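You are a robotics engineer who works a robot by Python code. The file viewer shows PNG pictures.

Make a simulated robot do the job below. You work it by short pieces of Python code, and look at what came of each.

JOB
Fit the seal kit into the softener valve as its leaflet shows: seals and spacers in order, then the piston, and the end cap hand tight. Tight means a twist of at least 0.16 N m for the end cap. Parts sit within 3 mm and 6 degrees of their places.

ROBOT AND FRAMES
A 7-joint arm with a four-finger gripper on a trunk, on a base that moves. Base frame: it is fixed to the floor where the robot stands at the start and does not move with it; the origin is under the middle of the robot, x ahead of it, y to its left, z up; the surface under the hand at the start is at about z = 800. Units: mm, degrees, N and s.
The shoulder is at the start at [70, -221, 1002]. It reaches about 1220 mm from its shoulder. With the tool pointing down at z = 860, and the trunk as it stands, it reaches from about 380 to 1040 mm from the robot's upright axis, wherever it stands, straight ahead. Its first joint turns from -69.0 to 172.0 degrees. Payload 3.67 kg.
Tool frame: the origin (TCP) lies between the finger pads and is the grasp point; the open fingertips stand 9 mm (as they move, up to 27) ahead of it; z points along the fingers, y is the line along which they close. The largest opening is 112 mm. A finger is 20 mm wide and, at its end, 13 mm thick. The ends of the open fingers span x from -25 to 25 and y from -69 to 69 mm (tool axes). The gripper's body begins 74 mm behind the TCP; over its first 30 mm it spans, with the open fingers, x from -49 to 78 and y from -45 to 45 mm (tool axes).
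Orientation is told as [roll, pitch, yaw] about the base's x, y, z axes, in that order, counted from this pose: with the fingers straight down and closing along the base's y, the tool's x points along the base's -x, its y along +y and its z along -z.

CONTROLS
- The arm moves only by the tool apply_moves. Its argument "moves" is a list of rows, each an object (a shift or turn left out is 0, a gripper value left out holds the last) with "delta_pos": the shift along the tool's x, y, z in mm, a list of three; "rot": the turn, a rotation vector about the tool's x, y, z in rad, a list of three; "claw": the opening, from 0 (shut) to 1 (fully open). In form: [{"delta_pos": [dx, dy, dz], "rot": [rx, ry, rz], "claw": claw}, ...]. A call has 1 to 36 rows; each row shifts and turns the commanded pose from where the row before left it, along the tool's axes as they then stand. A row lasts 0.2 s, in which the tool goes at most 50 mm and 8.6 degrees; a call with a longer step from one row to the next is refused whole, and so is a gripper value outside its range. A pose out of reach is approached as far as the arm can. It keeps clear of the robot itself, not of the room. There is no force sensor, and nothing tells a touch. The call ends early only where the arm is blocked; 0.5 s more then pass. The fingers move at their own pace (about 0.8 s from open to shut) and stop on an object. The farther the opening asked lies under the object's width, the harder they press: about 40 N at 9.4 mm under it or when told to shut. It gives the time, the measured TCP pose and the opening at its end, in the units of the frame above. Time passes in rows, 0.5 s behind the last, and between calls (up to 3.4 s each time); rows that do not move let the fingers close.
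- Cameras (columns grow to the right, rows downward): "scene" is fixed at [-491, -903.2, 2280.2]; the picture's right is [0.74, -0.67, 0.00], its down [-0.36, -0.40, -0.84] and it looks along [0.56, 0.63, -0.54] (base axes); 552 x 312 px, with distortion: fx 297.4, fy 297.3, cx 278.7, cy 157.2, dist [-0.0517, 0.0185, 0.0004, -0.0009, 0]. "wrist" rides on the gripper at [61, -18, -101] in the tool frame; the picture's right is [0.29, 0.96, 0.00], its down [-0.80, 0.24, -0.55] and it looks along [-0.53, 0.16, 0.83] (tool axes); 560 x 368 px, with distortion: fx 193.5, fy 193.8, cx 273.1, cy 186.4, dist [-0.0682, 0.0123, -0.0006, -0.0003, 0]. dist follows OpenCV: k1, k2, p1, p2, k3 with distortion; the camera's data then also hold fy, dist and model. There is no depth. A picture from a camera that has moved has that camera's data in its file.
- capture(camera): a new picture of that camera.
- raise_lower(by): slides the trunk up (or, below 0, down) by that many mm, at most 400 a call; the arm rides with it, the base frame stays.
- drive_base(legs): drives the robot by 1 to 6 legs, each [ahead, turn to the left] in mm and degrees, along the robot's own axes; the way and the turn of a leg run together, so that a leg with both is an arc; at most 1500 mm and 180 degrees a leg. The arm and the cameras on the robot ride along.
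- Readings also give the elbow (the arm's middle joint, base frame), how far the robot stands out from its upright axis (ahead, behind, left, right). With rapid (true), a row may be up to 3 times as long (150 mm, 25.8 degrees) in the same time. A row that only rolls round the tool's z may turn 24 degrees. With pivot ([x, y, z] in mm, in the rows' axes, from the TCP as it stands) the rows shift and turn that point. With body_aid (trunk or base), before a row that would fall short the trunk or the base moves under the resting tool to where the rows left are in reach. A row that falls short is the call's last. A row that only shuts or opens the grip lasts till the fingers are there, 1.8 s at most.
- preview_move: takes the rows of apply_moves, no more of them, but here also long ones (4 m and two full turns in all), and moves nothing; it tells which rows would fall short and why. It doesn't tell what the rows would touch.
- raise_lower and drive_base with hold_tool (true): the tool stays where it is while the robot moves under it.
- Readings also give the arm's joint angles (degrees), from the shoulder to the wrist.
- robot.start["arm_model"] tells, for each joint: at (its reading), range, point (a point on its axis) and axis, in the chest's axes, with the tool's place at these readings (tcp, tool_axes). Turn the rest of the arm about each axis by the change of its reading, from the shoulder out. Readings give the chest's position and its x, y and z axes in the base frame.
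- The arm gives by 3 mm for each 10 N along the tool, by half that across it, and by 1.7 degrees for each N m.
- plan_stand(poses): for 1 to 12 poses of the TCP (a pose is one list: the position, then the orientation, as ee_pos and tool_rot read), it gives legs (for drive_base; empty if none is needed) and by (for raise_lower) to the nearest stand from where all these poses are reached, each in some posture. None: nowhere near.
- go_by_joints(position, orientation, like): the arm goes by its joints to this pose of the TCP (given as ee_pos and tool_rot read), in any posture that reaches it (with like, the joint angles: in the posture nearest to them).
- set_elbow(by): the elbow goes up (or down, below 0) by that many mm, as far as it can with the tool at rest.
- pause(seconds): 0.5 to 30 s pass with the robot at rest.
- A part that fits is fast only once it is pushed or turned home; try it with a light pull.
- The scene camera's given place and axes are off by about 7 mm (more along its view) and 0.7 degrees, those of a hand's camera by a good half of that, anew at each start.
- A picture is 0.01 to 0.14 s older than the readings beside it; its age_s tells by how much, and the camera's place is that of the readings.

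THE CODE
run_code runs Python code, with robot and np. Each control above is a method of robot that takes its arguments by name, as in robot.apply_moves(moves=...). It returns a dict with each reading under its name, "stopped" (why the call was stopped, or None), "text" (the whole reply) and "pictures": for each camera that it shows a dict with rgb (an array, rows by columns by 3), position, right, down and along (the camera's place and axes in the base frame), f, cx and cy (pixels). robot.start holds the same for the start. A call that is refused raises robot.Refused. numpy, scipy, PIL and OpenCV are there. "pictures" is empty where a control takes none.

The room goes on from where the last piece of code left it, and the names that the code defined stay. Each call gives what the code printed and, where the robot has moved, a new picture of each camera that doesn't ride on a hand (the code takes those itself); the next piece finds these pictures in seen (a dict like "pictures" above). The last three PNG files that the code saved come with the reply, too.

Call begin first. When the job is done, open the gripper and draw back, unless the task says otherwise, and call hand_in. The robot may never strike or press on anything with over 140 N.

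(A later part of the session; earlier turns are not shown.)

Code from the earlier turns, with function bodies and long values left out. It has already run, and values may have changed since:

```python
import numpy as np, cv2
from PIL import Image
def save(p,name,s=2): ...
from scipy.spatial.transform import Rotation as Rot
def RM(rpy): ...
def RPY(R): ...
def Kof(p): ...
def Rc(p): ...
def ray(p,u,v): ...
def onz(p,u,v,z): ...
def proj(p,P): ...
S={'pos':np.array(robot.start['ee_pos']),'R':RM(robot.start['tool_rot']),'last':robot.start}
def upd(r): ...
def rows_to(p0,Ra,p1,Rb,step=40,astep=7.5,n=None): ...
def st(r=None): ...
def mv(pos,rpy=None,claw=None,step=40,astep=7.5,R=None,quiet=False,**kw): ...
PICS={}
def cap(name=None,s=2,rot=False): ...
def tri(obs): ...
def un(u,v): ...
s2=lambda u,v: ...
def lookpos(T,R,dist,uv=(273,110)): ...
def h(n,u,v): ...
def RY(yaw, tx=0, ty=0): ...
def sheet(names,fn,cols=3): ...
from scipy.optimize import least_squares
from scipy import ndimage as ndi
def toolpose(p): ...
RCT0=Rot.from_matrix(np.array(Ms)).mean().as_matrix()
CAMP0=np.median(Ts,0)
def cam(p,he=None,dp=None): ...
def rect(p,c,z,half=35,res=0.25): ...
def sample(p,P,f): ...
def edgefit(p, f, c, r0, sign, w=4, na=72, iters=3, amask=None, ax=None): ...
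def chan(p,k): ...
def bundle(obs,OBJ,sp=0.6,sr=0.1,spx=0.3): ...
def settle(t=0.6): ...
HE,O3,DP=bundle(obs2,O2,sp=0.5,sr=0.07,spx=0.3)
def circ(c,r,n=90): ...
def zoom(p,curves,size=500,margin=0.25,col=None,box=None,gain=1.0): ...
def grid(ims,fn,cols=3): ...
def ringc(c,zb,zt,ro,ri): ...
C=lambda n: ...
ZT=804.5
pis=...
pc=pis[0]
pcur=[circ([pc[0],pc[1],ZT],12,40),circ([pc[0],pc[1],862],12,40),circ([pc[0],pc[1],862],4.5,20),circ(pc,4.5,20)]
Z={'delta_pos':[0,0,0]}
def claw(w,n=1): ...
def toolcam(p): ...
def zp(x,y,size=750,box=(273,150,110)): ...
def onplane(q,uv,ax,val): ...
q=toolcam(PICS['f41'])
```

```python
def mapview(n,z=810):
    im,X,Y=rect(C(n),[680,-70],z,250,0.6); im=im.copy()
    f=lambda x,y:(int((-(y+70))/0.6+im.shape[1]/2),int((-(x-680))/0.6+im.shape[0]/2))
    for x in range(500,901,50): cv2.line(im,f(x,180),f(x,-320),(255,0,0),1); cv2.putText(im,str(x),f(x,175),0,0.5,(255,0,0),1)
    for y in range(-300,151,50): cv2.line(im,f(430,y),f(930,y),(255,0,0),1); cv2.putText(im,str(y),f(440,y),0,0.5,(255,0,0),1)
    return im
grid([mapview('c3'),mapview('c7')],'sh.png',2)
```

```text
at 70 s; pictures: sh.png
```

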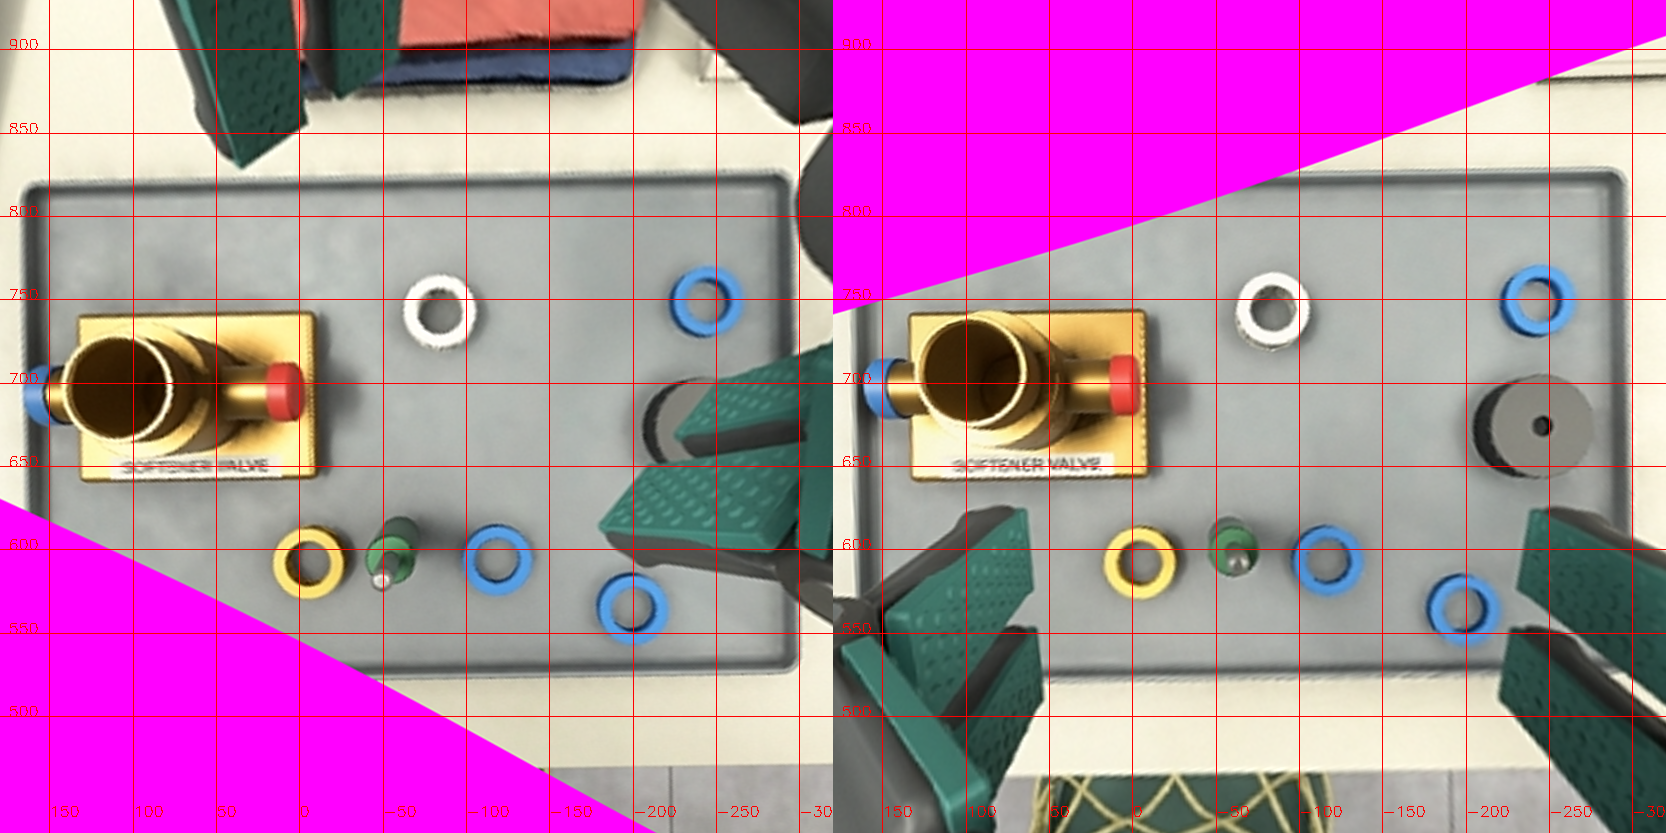

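```python
def rel(d=(0,0,0),rv=(0,0,0),n=None,hold=1,cl=None,Rref=None,step=25):
    # d and rv in base axes, applied to the commanded pose
    d=np.array(d,float); R=S['R'] if Rref is None else Rref
    rows=rows_to(np.zeros(3),R,d,Rot.from_rotvec(np.radians(rv)).as_matrix()@R,step=step,n=n)
    if cl is not None: rows[0]['claw']=cl/112.
    return upd(robot.apply_moves(moves=rows+[Z]*hold))
claw(41)
mv([680,-160,900],[0,0,0]); settle(); mv([680,-160,836],[0,0,0],step=20); settle(); st()
p0=cap(); 
def flow(a,b,mask):
    ga=cv2.cvtColor(a['rgb'],cv2.COLOR_RGB2GRAY).astype(np.float32);gb=cv2.cvtColor(b['rgb'],cv2.COLOR_RGB2GRAY).astype(np.float32)
    x0,y0,x1,y1=mask; W=np.eye(2,3,dtype=np.float32); W[0,2]=x0;W[1,2]=y0
    _,W=cv2.findTransformECC(ga[y0:y1,x0:x1],gb,W,cv2.MOTION_TRANSLATION,(3,100,1e-6),None,3); return W[:,2]-[x0,y0]
Image.fromarray(p0['rgb']).resize((1120,736),Image.BICUBIC).save('w.png')
```

```text
t 71.5 pos [677.9, -161.7, 899.7] rot [0.0, 0.1, 0.3] w 40.8 q [121.6, 43.8, 64.0, 111.5, 110.0, 79.5, -119.6] elbow [417.1, -557.5, 1197.7] stopped None
t 73.3 pos [681.9, -158.9, 836.2] rot [0.0, 0.2, -0.3] w 40.8 q [117.8, 43.2, 61.4, 112.5, 105.8, 74.9, -117.7] elbow [432.0, -554.5, 1178.4] stopped None
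t 73.9 pos [682.0, -158.9, 836.7] rot [0.1, 0.1, -0.3] w 40.8 q [117.8, 43.2, 61.4, 112.5, 105.7, 74.8, -117.7] elbow [432.0, -554.5, 1178.4] stopped None
at 74 s; pictures: scene, w.png
```

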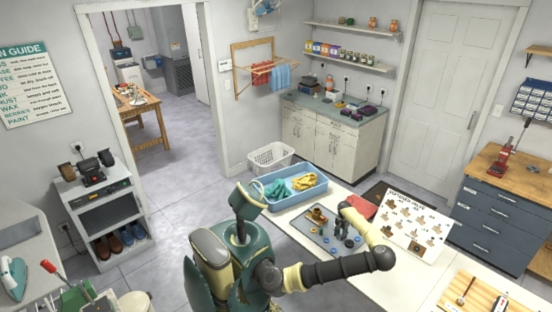

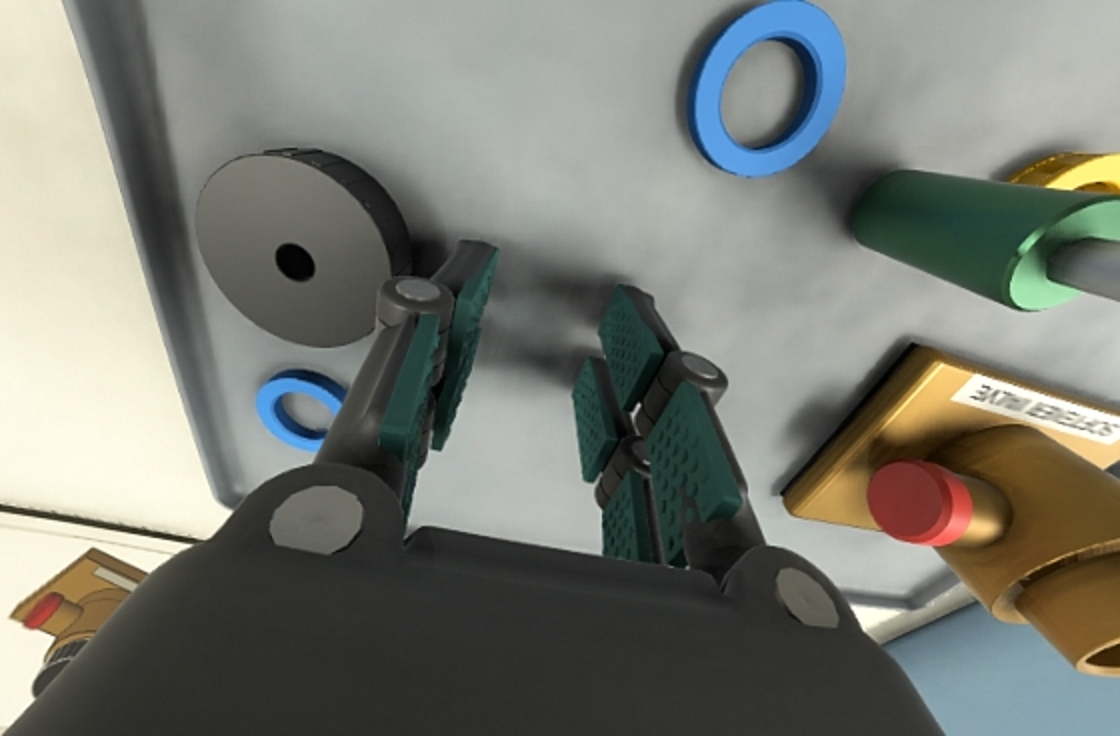

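```python
for i in range(9):
    r=rel([0,0,-1],hold=2); p=cap(); t,_=toolpose(p)
    print(i+1,r['ee_pos'],t.round(1),r['tool_rot'],r['width'],flow(p0,p,(490,95,545,160)).round(2),flow(p0,p,(95,75,180,170)).round(2),flow(p0,p,(340,10,430,95)).round(2))
r=rel([0,0,15],hold=2); st()
```

```text
1 [682.4, -159.2, 834.9] [ 683.2 -159.   834.6] [0.1, 0.1, -0.3] 40.8 [4.   0.95] [-0.62  0.34] [ 1.78 -0.1 ]
2 [681.8, -157.7, 833.4] [ 682.3 -159.1  832.9] [0.1, 0.1, -0.3] 40.8 [ 8.65 -0.06] [-2.43 -0.86] [ 3.25 -2.15]
3 [681.8, -158.7, 832.9] [ 681.  -158.9  832.6] [0.1, 0.1, -0.3] 40.8 [10.09  2.35] [-4.35  0.6 ] [ 3.05 -1.02]
4 [682.6, -159.4, 830.8] [ 681.4 -159.   831.9] [0.1, 0.1, -0.3] 40.8 [13.23  3.16] [-4.84  0.89] [ 4.47 -1.04]
5 [682.6, -159.4, 830.8] [ 681.5 -159.   831.9] [0.1, 0.1, -0.3] 40.8 [13.44  3.17] [-4.74  0.85] [ 4.63 -1.04]
6 [681.3, -158.1, 831.4] [ 682.5 -157.6  830.9] [0.0, -0.1, -0.2] 40.8 [12.74  2.68] [-5.98  0.68] [ 3.57 -1.83]
7 [681.3, -158.1, 831.4] [ 682.5 -157.6  830.9] [0.0, -0.1, -0.2] 40.8 [12.72  2.66] [-6.14  0.63] [ 3.47 -1.89]
8 [681.3, -158.1, 831.4] [ 682.5 -157.6  830.9] [0.0, -0.1, -0.2] 40.8 [12.86  2.75] [-5.98  0.69] [ 3.62 -1.82]
9 [681.3, -158.1, 831.4] [ 682.6 -157.6  830.9] [0.0, -0.1, -0.2] 40.8 [12.76  2.71] [-6.16  0.64] [ 3.48 -1.89]
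t 80.9 pos [681.7, -158.6, 840.2] rot [0.1, 0.0, -0.2] w 40.8 q [118.2, 43.1, 61.5, 112.4, 106.1, 75.1, -117.8] elbow [431.7, -553.5, 1179.2] stopped None
at 81 s; pictures: scene
```

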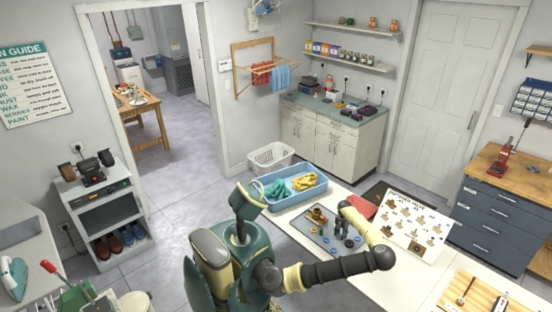

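```python
import matplotlib; matplotlib.use('Agg'); import matplotlib.pyplot as plt
def polar(p,c,r0=16,r1=34):
    a=np.linspace(0,2*np.pi,720);rr=np.linspace(r0,r1,181)
    P=np.stack([c[0]+np.cos(a)[None]*rr[:,None],c[1]+np.sin(a)[None]*rr[:,None],np.full((181,720),c[2])],-1)
    uv=proj(p,P.reshape(-1,3)).astype(np.float32)
    return cv2.remap(p['rgb'],uv[:,0].reshape(181,720),uv[:,1].reshape(181,720),cv2.INTER_CUBIC)
fig,ax=plt.subplots(4,1,figsize=(14,13))
for a,n in zip(ax,['v1','v3','v2','v5']):
    a.imshow(polar(cam(PICS[n],dp=DP[n]),[691.2,58.5,890.5],18,28),extent=(0,360,28,18),aspect='auto'); a.set_yticks(range(18,29)); a.grid(alpha=.3,color='c'); a.set_title(n)
plt.tight_layout();plt.savefig('sh.png');plt.close()
```

```text
Traceback (most recent call last):
  File "code24", line 1, in <module>
    import matplotlib; matplotlib.use('Agg'); import matplotlib.pyplot as plt
    ^^^^^^^^^^^^^^^^^
ModuleNotFoundError: No module named 'matplotlib'
at 81 s; pictures: none, as the robot has not moved
```

```python
def polar(p,c,r0=18,r1=28,H=300,W=1440):
    a=np.linspace(0,2*np.pi,W);rr=np.linspace(r0,r1,H)
    P=np.stack([c[0]+np.cos(a)[None]*rr[:,None],c[1]+np.sin(a)[None]*rr[:,None],np.full((H,W),c[2])],-1)
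    uv=proj(p,P.reshape(-1,3)).astype(np.float32)
    im=cv2.remap(p['rgb'],uv[:,0].reshape(H,W),uv[:,1].reshape(H,W),cv2.INTER_CUBIC)
    for r in range(int(np.ceil(r0)),int(r1)+1):
        y=int((r-r0)/(r1-r0)*(H-1)); im[y,::8]=(0,255,255); cv2.putText(im,str(r),(0,y),0,0.45,(0,255,255),1)
    return im
grid([polar(cam(PICS[n],dp=DP[n]),[691.2,58.5,890.5]) for n in ['v1','v3','v2','v5']],'sh.png',1)
```

```text
at 81 s; pictures: sh.png
```

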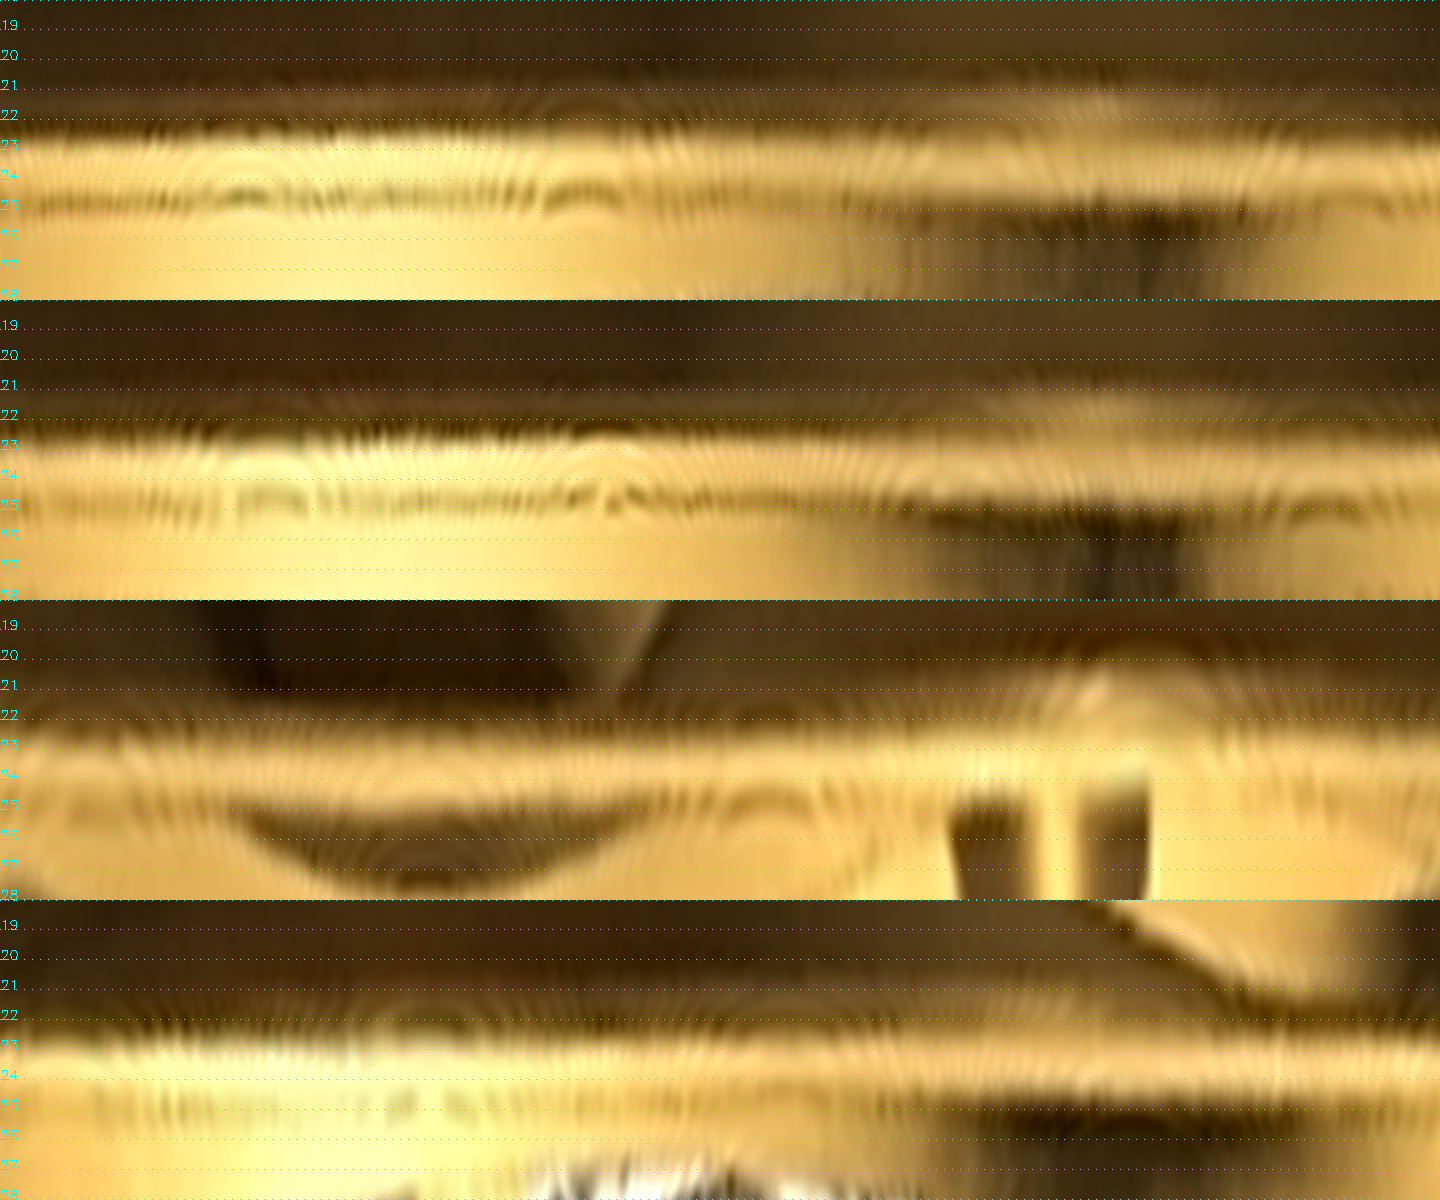

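```python
CMD={'p':np.array([681.8,-158.7,841.0]),'R':RM([0.1,0.05,-0.25])}
LOG=[]
def go(pos=None,R=None,yaw=None,d=None,step=35,astep=7.5,hold=2,cl=None,quiet=False,n=None):
    p1=CMD['p'].copy() if pos is None else np.array(pos,float)
    if d is not None: p1=p1+np.array(d,float)
    R1=CMD['R'] if R is None else R
    if yaw is not None: R1=RM([0,0,yaw])
    rows=rows_to(CMD['p'],CMD['R'],p1,R1,step,astep,n)
    if cl is not None: rows[0]['claw']=cl/112.
    rows=rows+[Z]*hold
    for i in range(0,len(rows),36):
        r=upd(robot.apply_moves(moves=rows[i:i+36]))
        if r['stopped']: print('STOPPED',r['text']); raise RuntimeError('stopped')
    CMD['p']=p1;CMD['R']=R1
    e=S['pos']-p1; er=np.degrees(Rot.from_matrix(S['R']@R1.T).as_rotvec()); LOG.append(np.r_[e,er])
    if not quiet: print('t',r['time'],'cmd',p1.round(1),'err',e.round(1),er.round(1),'w',r['width'],'q7',r['joint angles'][6])
    return r
go([682,-159,930],cl=50)
go([749,-244.8,930],yaw=-90)
go([749,-244.8,870])
go([749,-244.8,848],step=12)
p=cap('w')
def ringfit_world(p,c,ztop):
    f=p['rgb'].astype(float)[...,2]-0.6*p['rgb'].astype(float)[...,0]
    return edgefit(p,f,[c[0],c[1],ztop],20.7,-1,w=3),edgefit(p,f,[c[0],c[1],ztop],13,1,w=3)
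print(ringfit_world(cam(p),O3['bC'],810.8),toolpose(p)[0])
```

```text
t 82.1 cmd [ 682. -159.  930.] err [ 0.6 -1.2  0.2] [-0. -0.  0.] w 50.1 q7 -120.1
t 85.1 cmd [ 749.  -244.8  930. ] err [-0.2  0.   1. ] [ 0.1 -0.1  0.2] w 50.1 q7 -44.9
t 86.2 cmd [ 749.  -244.8  870. ] err [-0.5  2.2 -0.3] [ 0.1 -0.1  0.2] w 50.1 q7 -43.5
t 87.0 cmd [ 749.  -244.8  848. ] err [0.2 0.8 0.3] [ 0.1 -0.2  0.2] w 50.1 q7 -42.9
((array([ 749.05272832, -245.55300761,  810.8       ]), np.float64(20.46777845449333), np.float64(0.1069138991975493), np.float64(1.0)), (array([ 748.96839502, -245.14338967,  810.8       ]), np.float64(13.33134850602042), np.float64(0.17199005470731685), np.float64(1.0))) [ 748.37511408 -244.68483249  846.89857787]
at 87 s; pictures: scene, w.png
```

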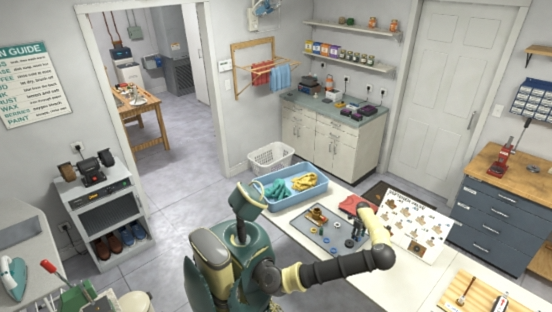

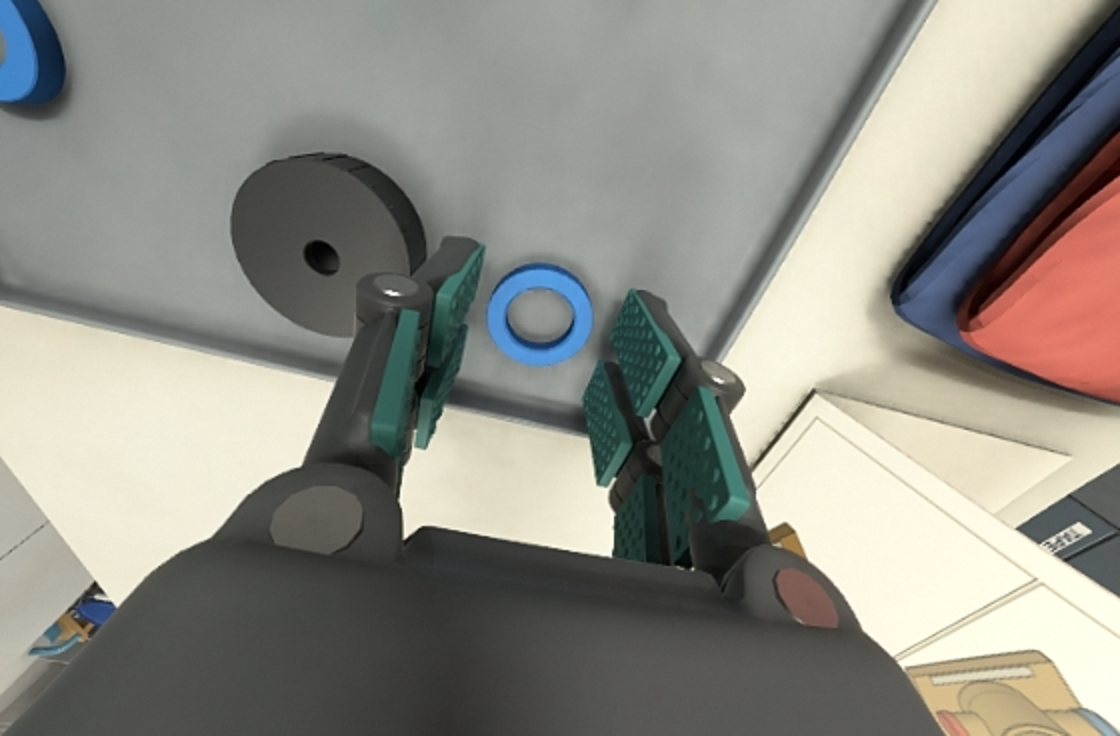

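```python
def edges(q,f,c,r0,sign,w=2.0,a=None,Rr=np.eye(3),ns=61):
    # edge pixels near a circle (centre c, plane axes Rr[:,0:2]); returns uv, strength, angle
    a=np.linspace(0,2*np.pi,90,endpoint=False) if a is None else a
    rr=np.linspace(r0-w,r0+w,ns)
    D=np.cos(a)[:,None]*Rr[:,0]+np.sin(a)[:,None]*Rr[:,1]
    P=np.array(c)+D[:,None,:]*rr[None,:,None]
    uv=proj(q,P.reshape(-1,3)); v=ndi.map_coordinates(f,[uv[:,1],uv[:,0]],order=3,mode='nearest').reshape(len(a),ns)
    g=sign*ndi.gaussian_filter1d(v,0.25/(rr[1]-rr[0]),axis=1,order=1,mode='nearest')/(rr[1]-rr[0])
    j=g.argmax(1);gm=g.max(1)
    gg=np.clip(g-0.5*gm[:,None],0,None)*(abs(rr[None]-rr[j][:,None])<1.0)
    re=(gg*rr).sum(1)/(gg.sum(1)+1e-9); ok=(j>1)&(j<ns-2)&(gm>0)
    return proj(q,np.array(c)+D*re[:,None])[ok],gm[ok],a[ok]
def rays(q,uv):
    n=cv2.undistortPoints(np.array(uv,float).reshape(-1,1,2),Kof(q),np.array(q['dist'],float))[:,0]
    return np.c_[n,np.ones(len(n))]@Rc(q).T
def fitcircles(q,specs,c0,fixz=False,tilt=False,iters=3,w0=2.5):
    # specs: (image channel, radius, sign, dz, angles)
    x=np.r_[np.array(c0,float),0,0]; o=np.array(q['position'])
    for it in range(iters):
        Rr=Rot.from_rotvec([x[3],x[4],0]).as_matrix()
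        E=[]
        for f,r,sg,dz,a in specs:
            uv,gm,aa=edges(q,f,x[:3]+Rr[:,2]*dz,r,sg,w=w0 if it==0 else 1.4,a=a,Rr=Rr)
            k=gm>0.3*np.median(gm); E.append((rays(q,uv[k]),r,dz,uv[k]))
        idx=[0,1]+([] if fixz else [2])+([3,4] if tilt else [])
        def res(y):
            xx=x.copy();xx[idx]=y;n=Rot.from_rotvec([xx[3],xx[4],0]).as_matrix()[:,2];out=[]
            for d,r,dz,_ in E:
                c=xx[:3]+n*dz; P=o+d*(((c-o)@n)/(d@n))[:,None]; out.append(np.linalg.norm(P-c,axis=1)-r)
            return np.concatenate(out)
        s=least_squares(res,x[idx],loss='cauchy',f_scale=0.2); x[idx]=s.x
    return x[:3],np.degrees(x[3:]),float(np.median(abs(s.fun))),len(s.fun)
def arc(*rs): return np.radians(np.concatenate([np.arange(a,b,3.) for a,b in rs]))
def fblue(p): im=p['rgb'].astype(float); return im[...,2]-0.6*im[...,0]
def ringtool(p,c0,f=None,ro=20.5,ri=13.3,**k):
    f=fblue(p) if f is None else f
    return fitcircles(toolcam(p),[(f,ro,-1,0,arc((-60,60),(120,240))),(f,ri,1,0,arc((0,360)))],c0,**k)
print(ringtool(p,[0,0,36.5]))
go([749,-245.2,838],step=6); p=cap(); print(ringtool(p,[0,0,27]))
go([749,-245.2,833.5],step=3); p=cap('w'); o=ringtool(p,[0,0,22.7]); print(o, toolpose(p)[0])
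```

```text
(array([-0.66327612,  0.52531174, 36.05727996]), array([0., 0.]), 0.1810752508012019, 200)
t 87.9 cmd [ 749.  -245.2  838. ] err [0.7 0.3 1.3] [ 0.1 -0.1  0.3] w 50.1 q7 -42.9
(array([ 0.34146616,  0.3929368 , 26.77205215]), array([0., 0.]), 0.1458309452560771, 200)
t 88.8 cmd [ 749.  -245.2  833.5] err [0.1 1.  0.7] [ 0.1 -0.1  0.3] w 50.1 q7 -42.7
(array([ 0.35767332,  0.42330629, 21.8805703 ]), array([0., 0.]), 0.15485875355022571, 200) [ 748.14328967 -245.03980297  834.3257716 ]
at 89 s; pictures: scene, w.png
```

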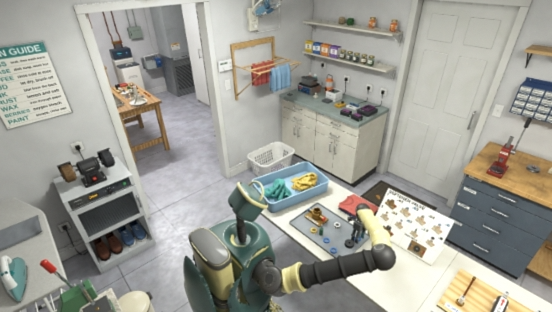

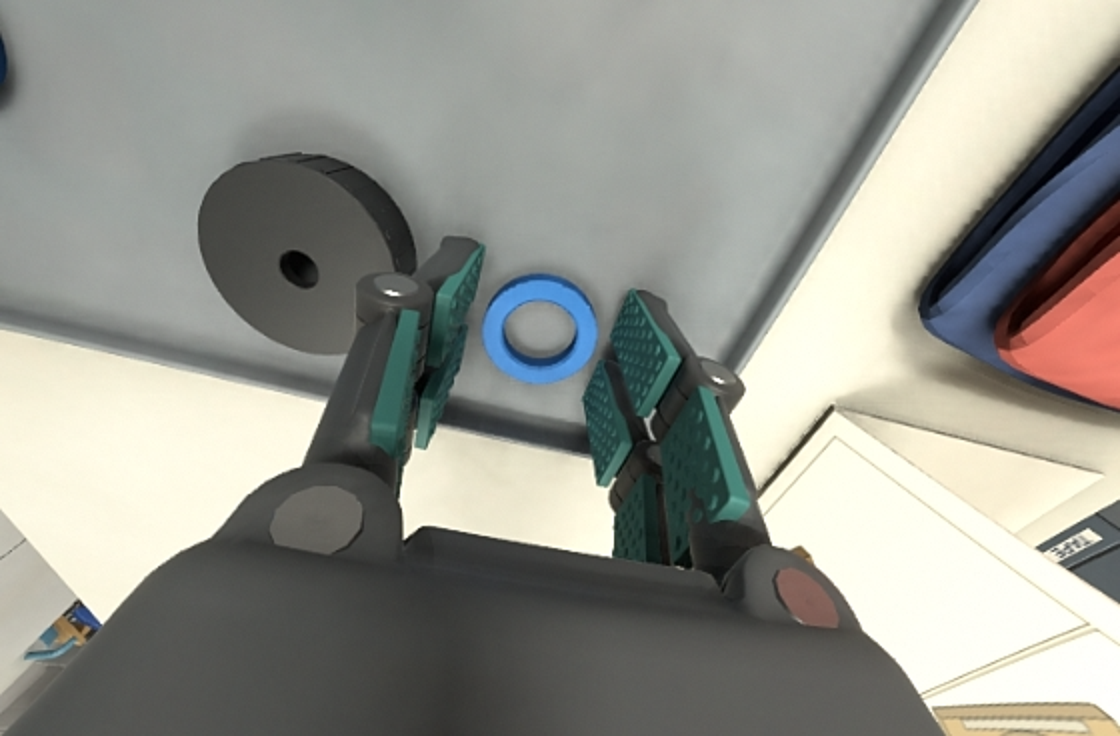

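```python
r=claw(44);print(r['width'])
r=claw(35,2);print(r['width']); p=cap(); print(ringtool(p,[0,0,22]),ringtool(p,[0,0,22],tilt=True))
go(d=[0,0,10],step=5); go(d=[0,0,30]); p2=cap('w'); o=ringtool(p2,[0,0,22]); print(o,ringtool(p2,[0,0,22],tilt=True))
c=o[0]
grid([zoom(toolcam(p),[],size=700,box=(270,165,55)),zoom(toolcam(p2),ringc(c,c[2]+6,c[2],20.5,13.3),size=700,box=(270,165,55))],'sh.png',2)
```

```text
44.0
40.3
(array([ 0.24890263,  0.13795779, 21.99776804]), array([0., 0.]), 0.1967995599164034, 200) (array([-0.68319644,  0.44400905, 24.12581168]), array([-0.18544556, -3.60383972]), 0.1346951748685088, 200)
t 91.6 cmd [ 749.  -245.2  843.5] err [0.6 0.3 0.7] [ 0.1 -0.1  0.3] w 40.3 q7 -43.0
t 92.4 cmd [ 749.  -245.2  873.5] err [0.5 0.4 1.1] [ 0.1 -0.1  0.3] w 40.3 q7 -43.7
(array([ 9.66824435e-01, -1.37310282e-02,  2.06563780e+01]), array([0., 0.]), 0.23157387124798845, 195) (array([-0.43935291,  0.38714598, 23.74030003]), array([ 0.35888246, -4.34985786]), 0.16856925009669865, 197)
at 92 s; pictures: scene, w.png, sh.png
```

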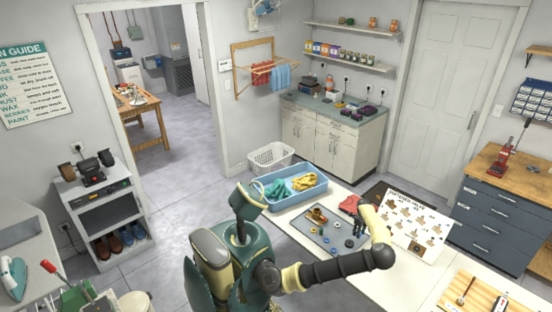

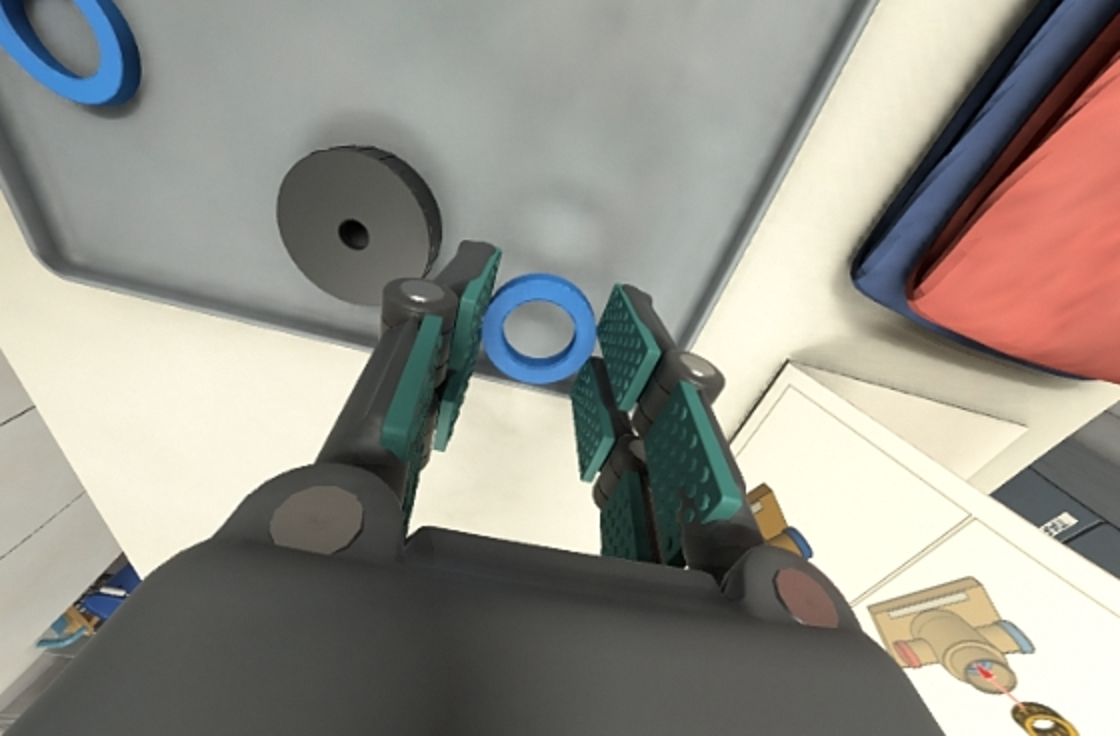

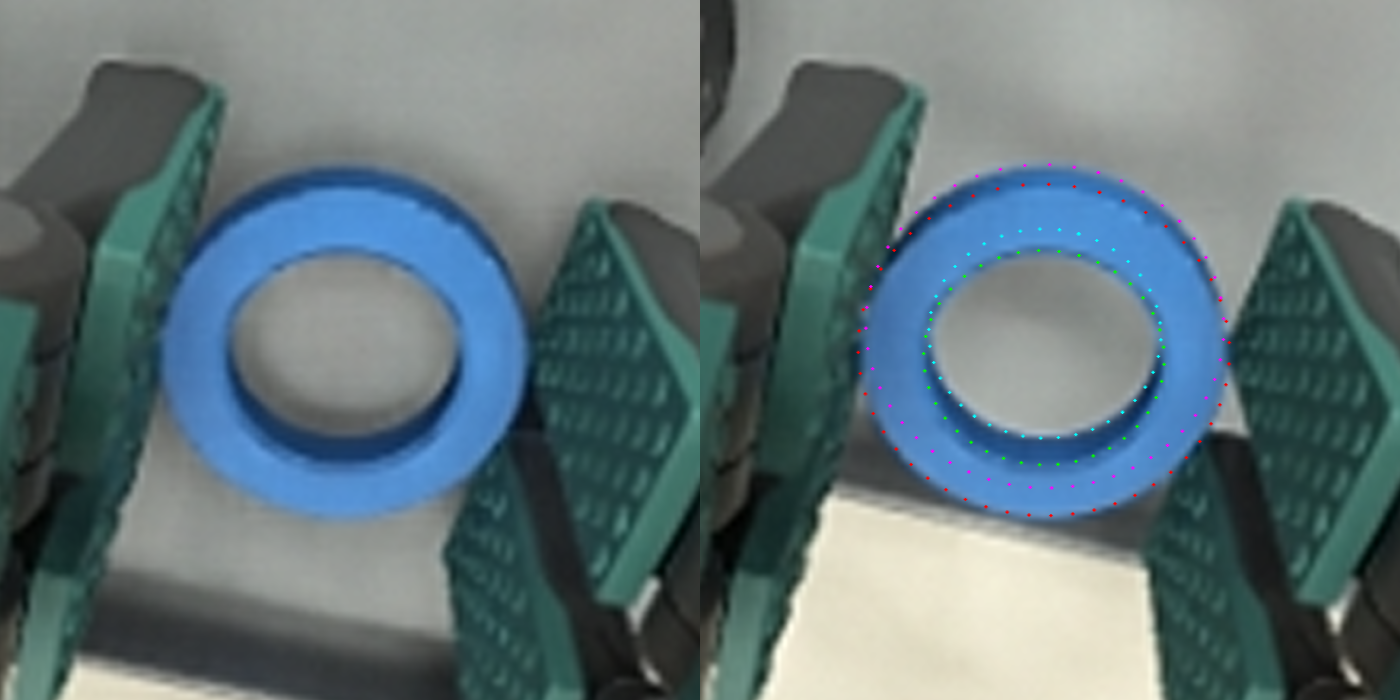

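```python
go([749,-245,965])
go([691.2,58.5,965],step=30)
go([691.2,58.5,940],step=12)
go([691.2,58.5,927],step=6)
p=cap('w'); t,Rt=toolpose(p)
MO=np.array([691.2,58.5,890.3])
m=Rt.T@(MO-t); print(m, ringtool(p,[0,0,22]))
grid([zoom(toolcam(p),[],size=750,box=(270,155,60)),zoom(toolcam(p),[circ(m,22.7,60),circ(m,24.7,60),circ(m+[0,0,17],32,60),circ([0,0.2,22.5],20.5,60)],size=750,box=(270,155,60))],'sh.png',2)
```

```text
t 93.6 cmd [ 749. -245.  965.] err [-0.2  0.6  1.4] [ 0.2 -0.1  0.3] w 40.3 q7 -45.8
t 96.3 cmd [691.2  58.5 965. ] err [-1.7  1.2  0.1] [ 0.2 -0.1  0.2] w 40.3 q7 -23.9
t 97.3 cmd [691.2  58.5 940. ] err [-0.9  0.7 -0.6] [ 0.1 -0.1  0.2] w 40.3 q7 -23.1
t 98.4 cmd [691.2  58.5 927. ] err [-0.7  1.9  0.4] [ 0.1 -0.1  0.3] w 40.3 q7 -22.7
[-0.42562176  1.31347717 37.39569284] (array([-0.2782221 ,  0.39318218, 22.94395195]), array([0., 0.]), 0.1677300125945571, 196)
at 98 s; pictures: scene, w.png, sh.png
```

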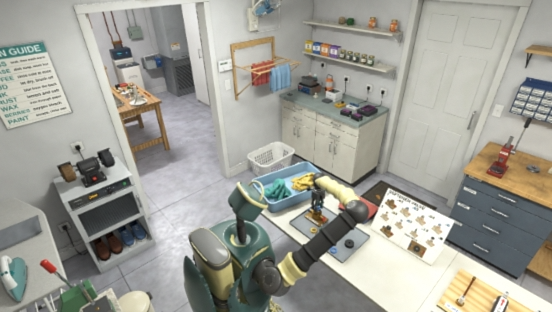

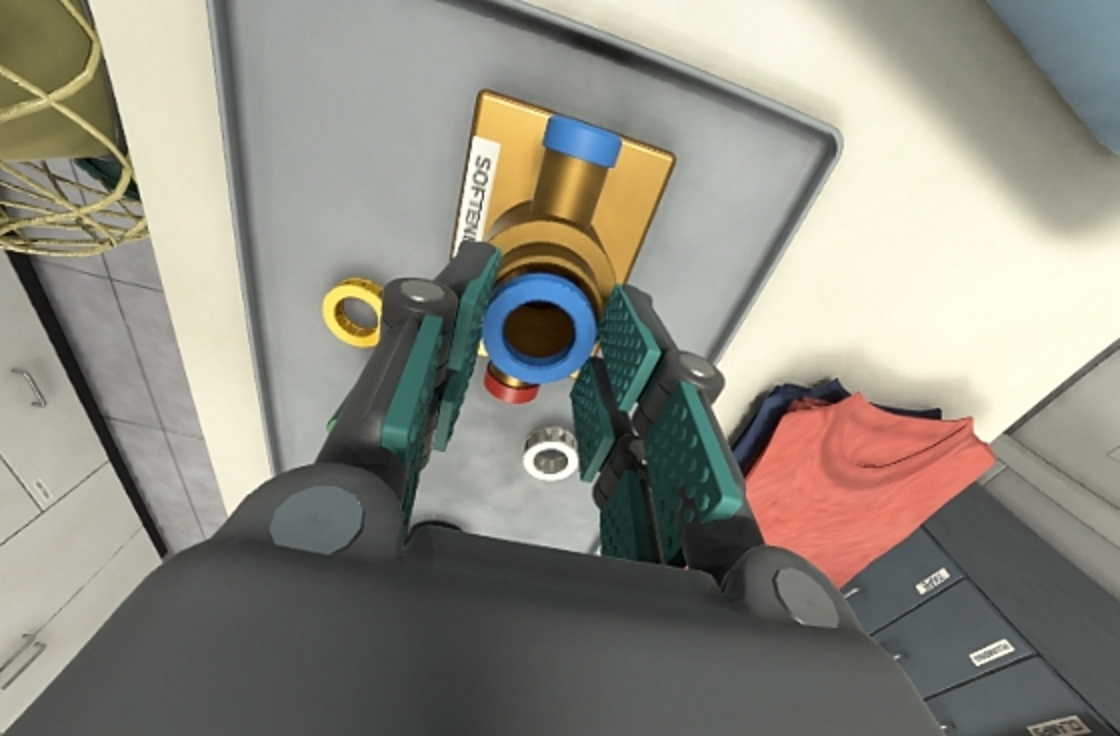

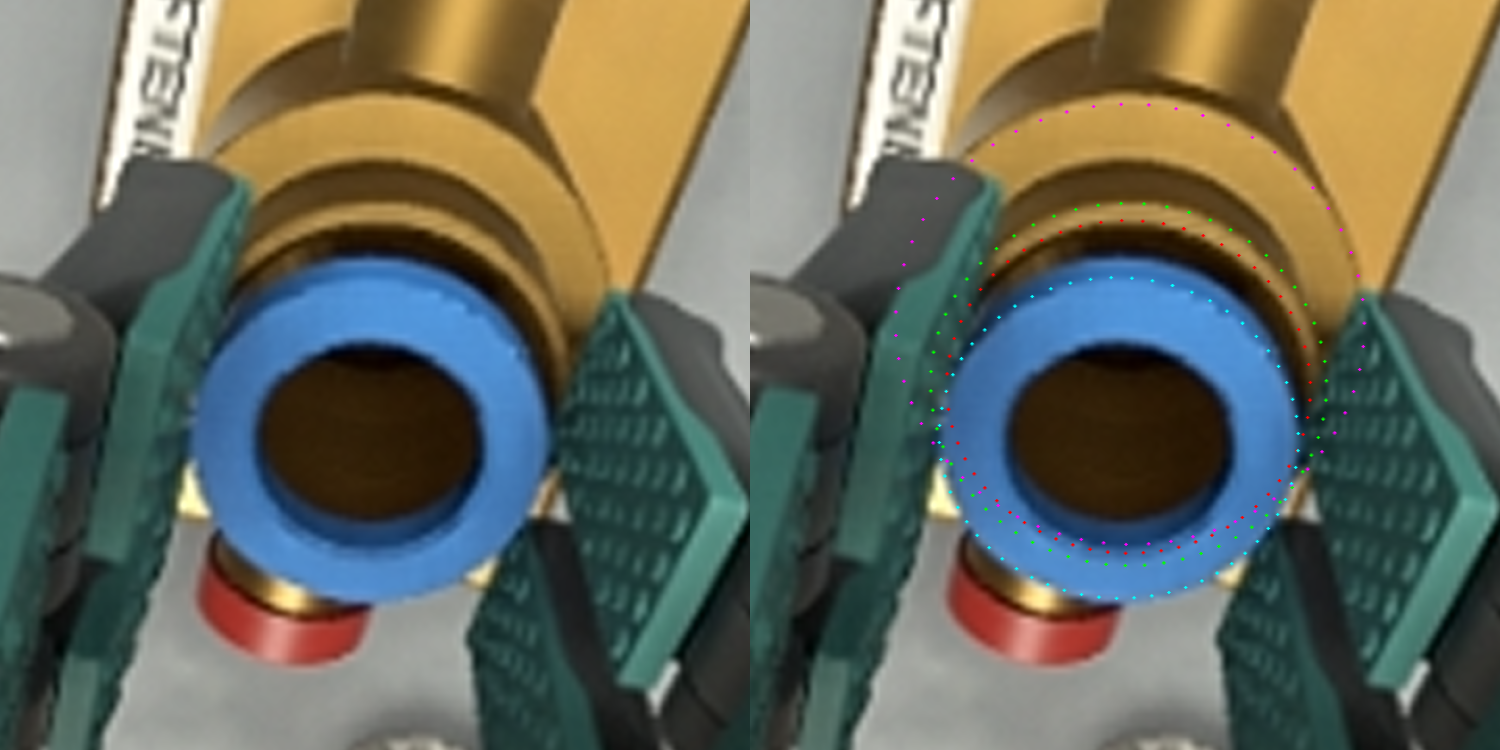

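```python
def fbrass(p): im=p['rgb'].astype(float); return im[...,0]
def rimtool(p,z=None,a=(-42,75),c0=(0,0.3)):
    z=CMD['p'][2]-MO[2]+0.2 if z is None else z
    f=fbrass(p); A=arc(a)
    return fitcircles(toolcam(p),[(f,22.7,1,0,A),(f,24.7,-1,0,A)],[c0[0],c0[1],z],fixz=True,w0=2.2)
o=rimtool(p,c0=m[:2]); print(o)
RING=np.array([0,0.25])
def correct(o,ring=None,dz=0,gain=1.0,**k):
    ring=RING if ring is None else ring
    e=(o[0][:2]-ring)*gain; d=CMD['R']@np.array([e[0],e[1],0]); d[2]=dz
    return go(d=d,step=4,**k)
correct(o,dz=-3); p=cap(); o=rimtool(p); print(o, toolpose(p)[0].round(1))
correct(o,dz=-3); p=cap(); o=rimtool(p); print(o, toolpose(p)[0].round(1))
def showrim(p,o,ringz=22.5,fn='sh.png'):
    m=o[0]; grid([zoom(toolcam(p),[],size=750,box=(270,155,60)),zoom(toolcam(p),[circ(m,22.7,60),circ(m,24.7,60),circ([RING[0],RING[1],ringz],20.5,60)],size=750,box=(270,155,60))],fn,2)
showrim(p,o)
```

```text
(array([-0.63447387,  0.80703324, 36.9       ]), array([0., 0.]), 0.1303925837796296, 74)
t 99.1 cmd [691.8  57.9 924. ] err [-1.1  1.3 -0.7] [ 0.1 -0.1  0.3] w 40.3 q7 -22.6
(array([ 0.39850679,  1.37300002, 33.9       ]), array([0., 0.]), 0.10188185430799379, 70) [688.9  58.  925.4]
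t 99.8 cmd [692.9  58.3 921. ] err [-1.7 -0.2  1.7] [ 0.1 -0.1  0.3] w 40.3 q7 -22.6
(array([-4.94344870e-01, -1.21780905e-03,  3.09000000e+01]), array([0., 0.]), 0.10587962827304942, 74) [691.   59.6 922.4]
at 100 s; pictures: scene, sh.png
```

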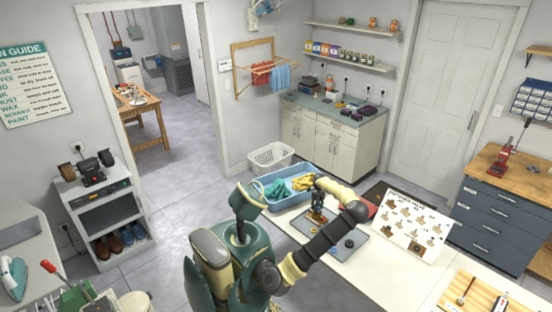

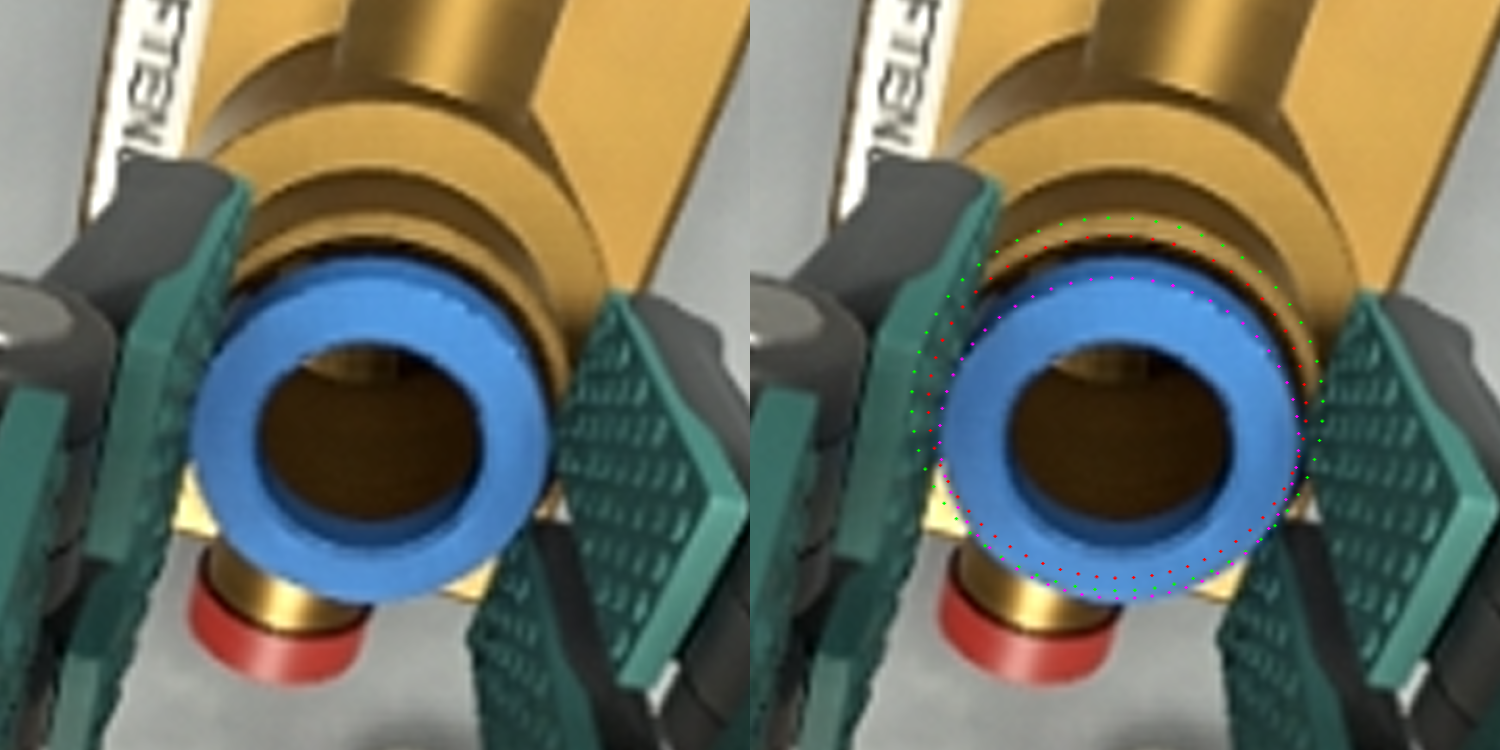

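```python
ims=[];pp=p
for dz in [-2,-1.5,-1.2]:
    correct(o,dz=dz,gain=0.5); p=cap(); o=rimtool(p); print(o[0].round(2), toolpose(p)[0].round(1), ringtool(p,[0,0,22.5],fixz=True)[0].round(2),flow(pp,p,(232,40,345,100)).round(2)); pp=p
    ims.append(zoom(toolcam(p),[],size=550,box=(270,155,50)))
grid(ims,'sh.png')
```

```text
t 100.5 cmd [692.8  58.  919. ] err [-1.   1.5  0.6] [ 0.1 -0.1  0.3] w 40.3 q7 -22.6
[-0.37 -0.13 28.9 ] [690.2  59.3 918.7] [-0.05  0.35 22.5 ] [-0.27 -0.38]
t 101.2 cmd [692.6  57.8 917.5] err [-1.2  0.9  1. ] [ 0.2 -0.1  0.3] w 40.3 q7 -22.6
[ 0.39  0.2  27.4 ] [691.2  58.2 918.8] [-0.05  0.33 22.5 ] [ 0.57 -0.43]
t 101.9 cmd [692.5  58.  916.3] err [-1.   0.7  1.9] [0.1 0.  0.2] w 40.3 q7 -22.6
[6.40e-01 1.00e-02 2.62e+01] [691.3  58.2 918.6] [-0.06  0.33 22.5 ] [ 0.14 -0.04]
at 102 s; pictures: scene, sh.png
```

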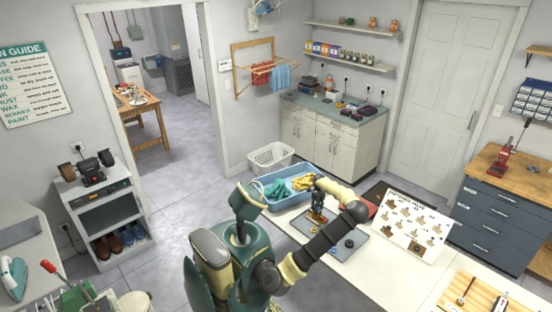

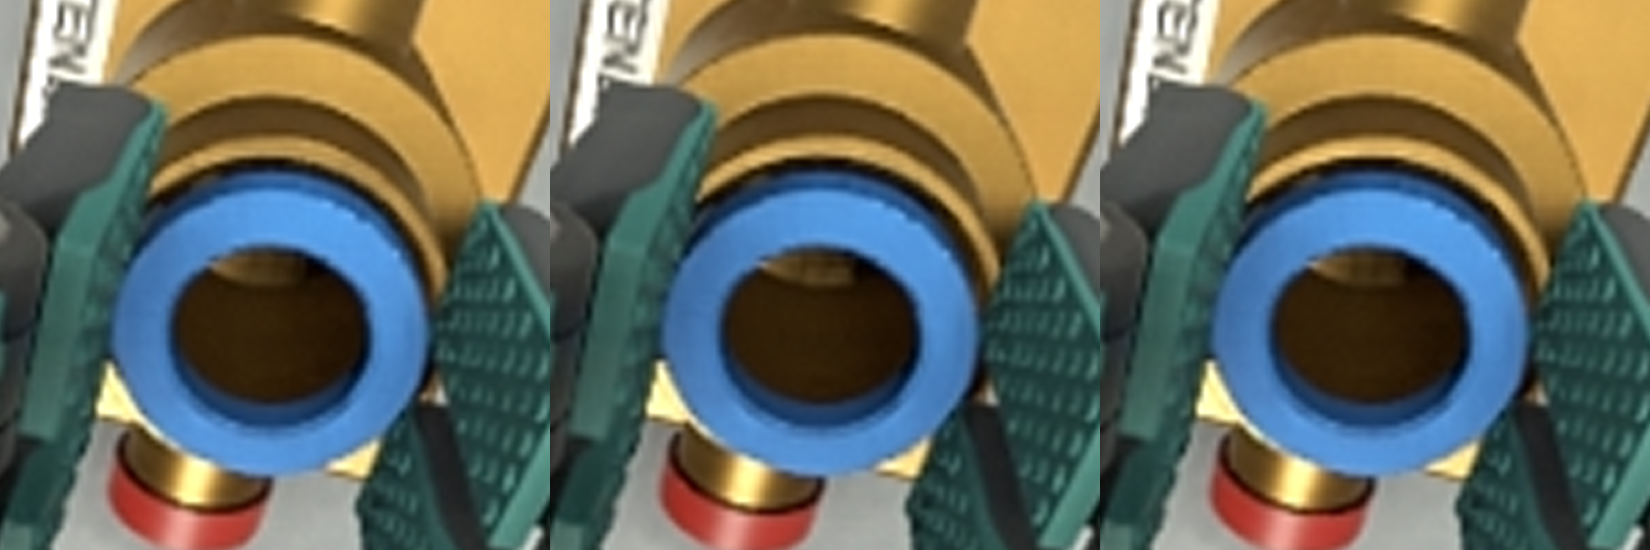

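```python
r=claw(47,3); print(r['width']); pa=cap()
go(d=[0,0,25],step=10,cl=60)
def lookbore(name=None,z=945):
    # camera straight over the bore
    R=CMD['R']; c=R@(CAMP0+HE[:3]); go([MO[0]-c[0],MO[1]-c[1],z]); p=cap(); PICS[name or 'b']=p; return p
p=lookbore('b1')
grid([zoom(toolcam(pa),[],size=750,box=(270,155,60),gain=1.3),zoom(cam(p),[circ(MO,24.7,4)],size=750,gain=1.3,margin=0.5)],'sh.png',2)
```

```text
47.2
t 104.2 cmd [692.5  58.  941.3] err [-0.6  1.2  2.5] [0.2 0.  0.3] w 60.2 q7 -23.3
t 105.2 cmd [706.7  -4.3 945. ] err [-0.7  0.9  0.5] [0.2 0.  0.3] w 60.2 q7 -27.2
at 105 s; pictures: scene, sh.png
```

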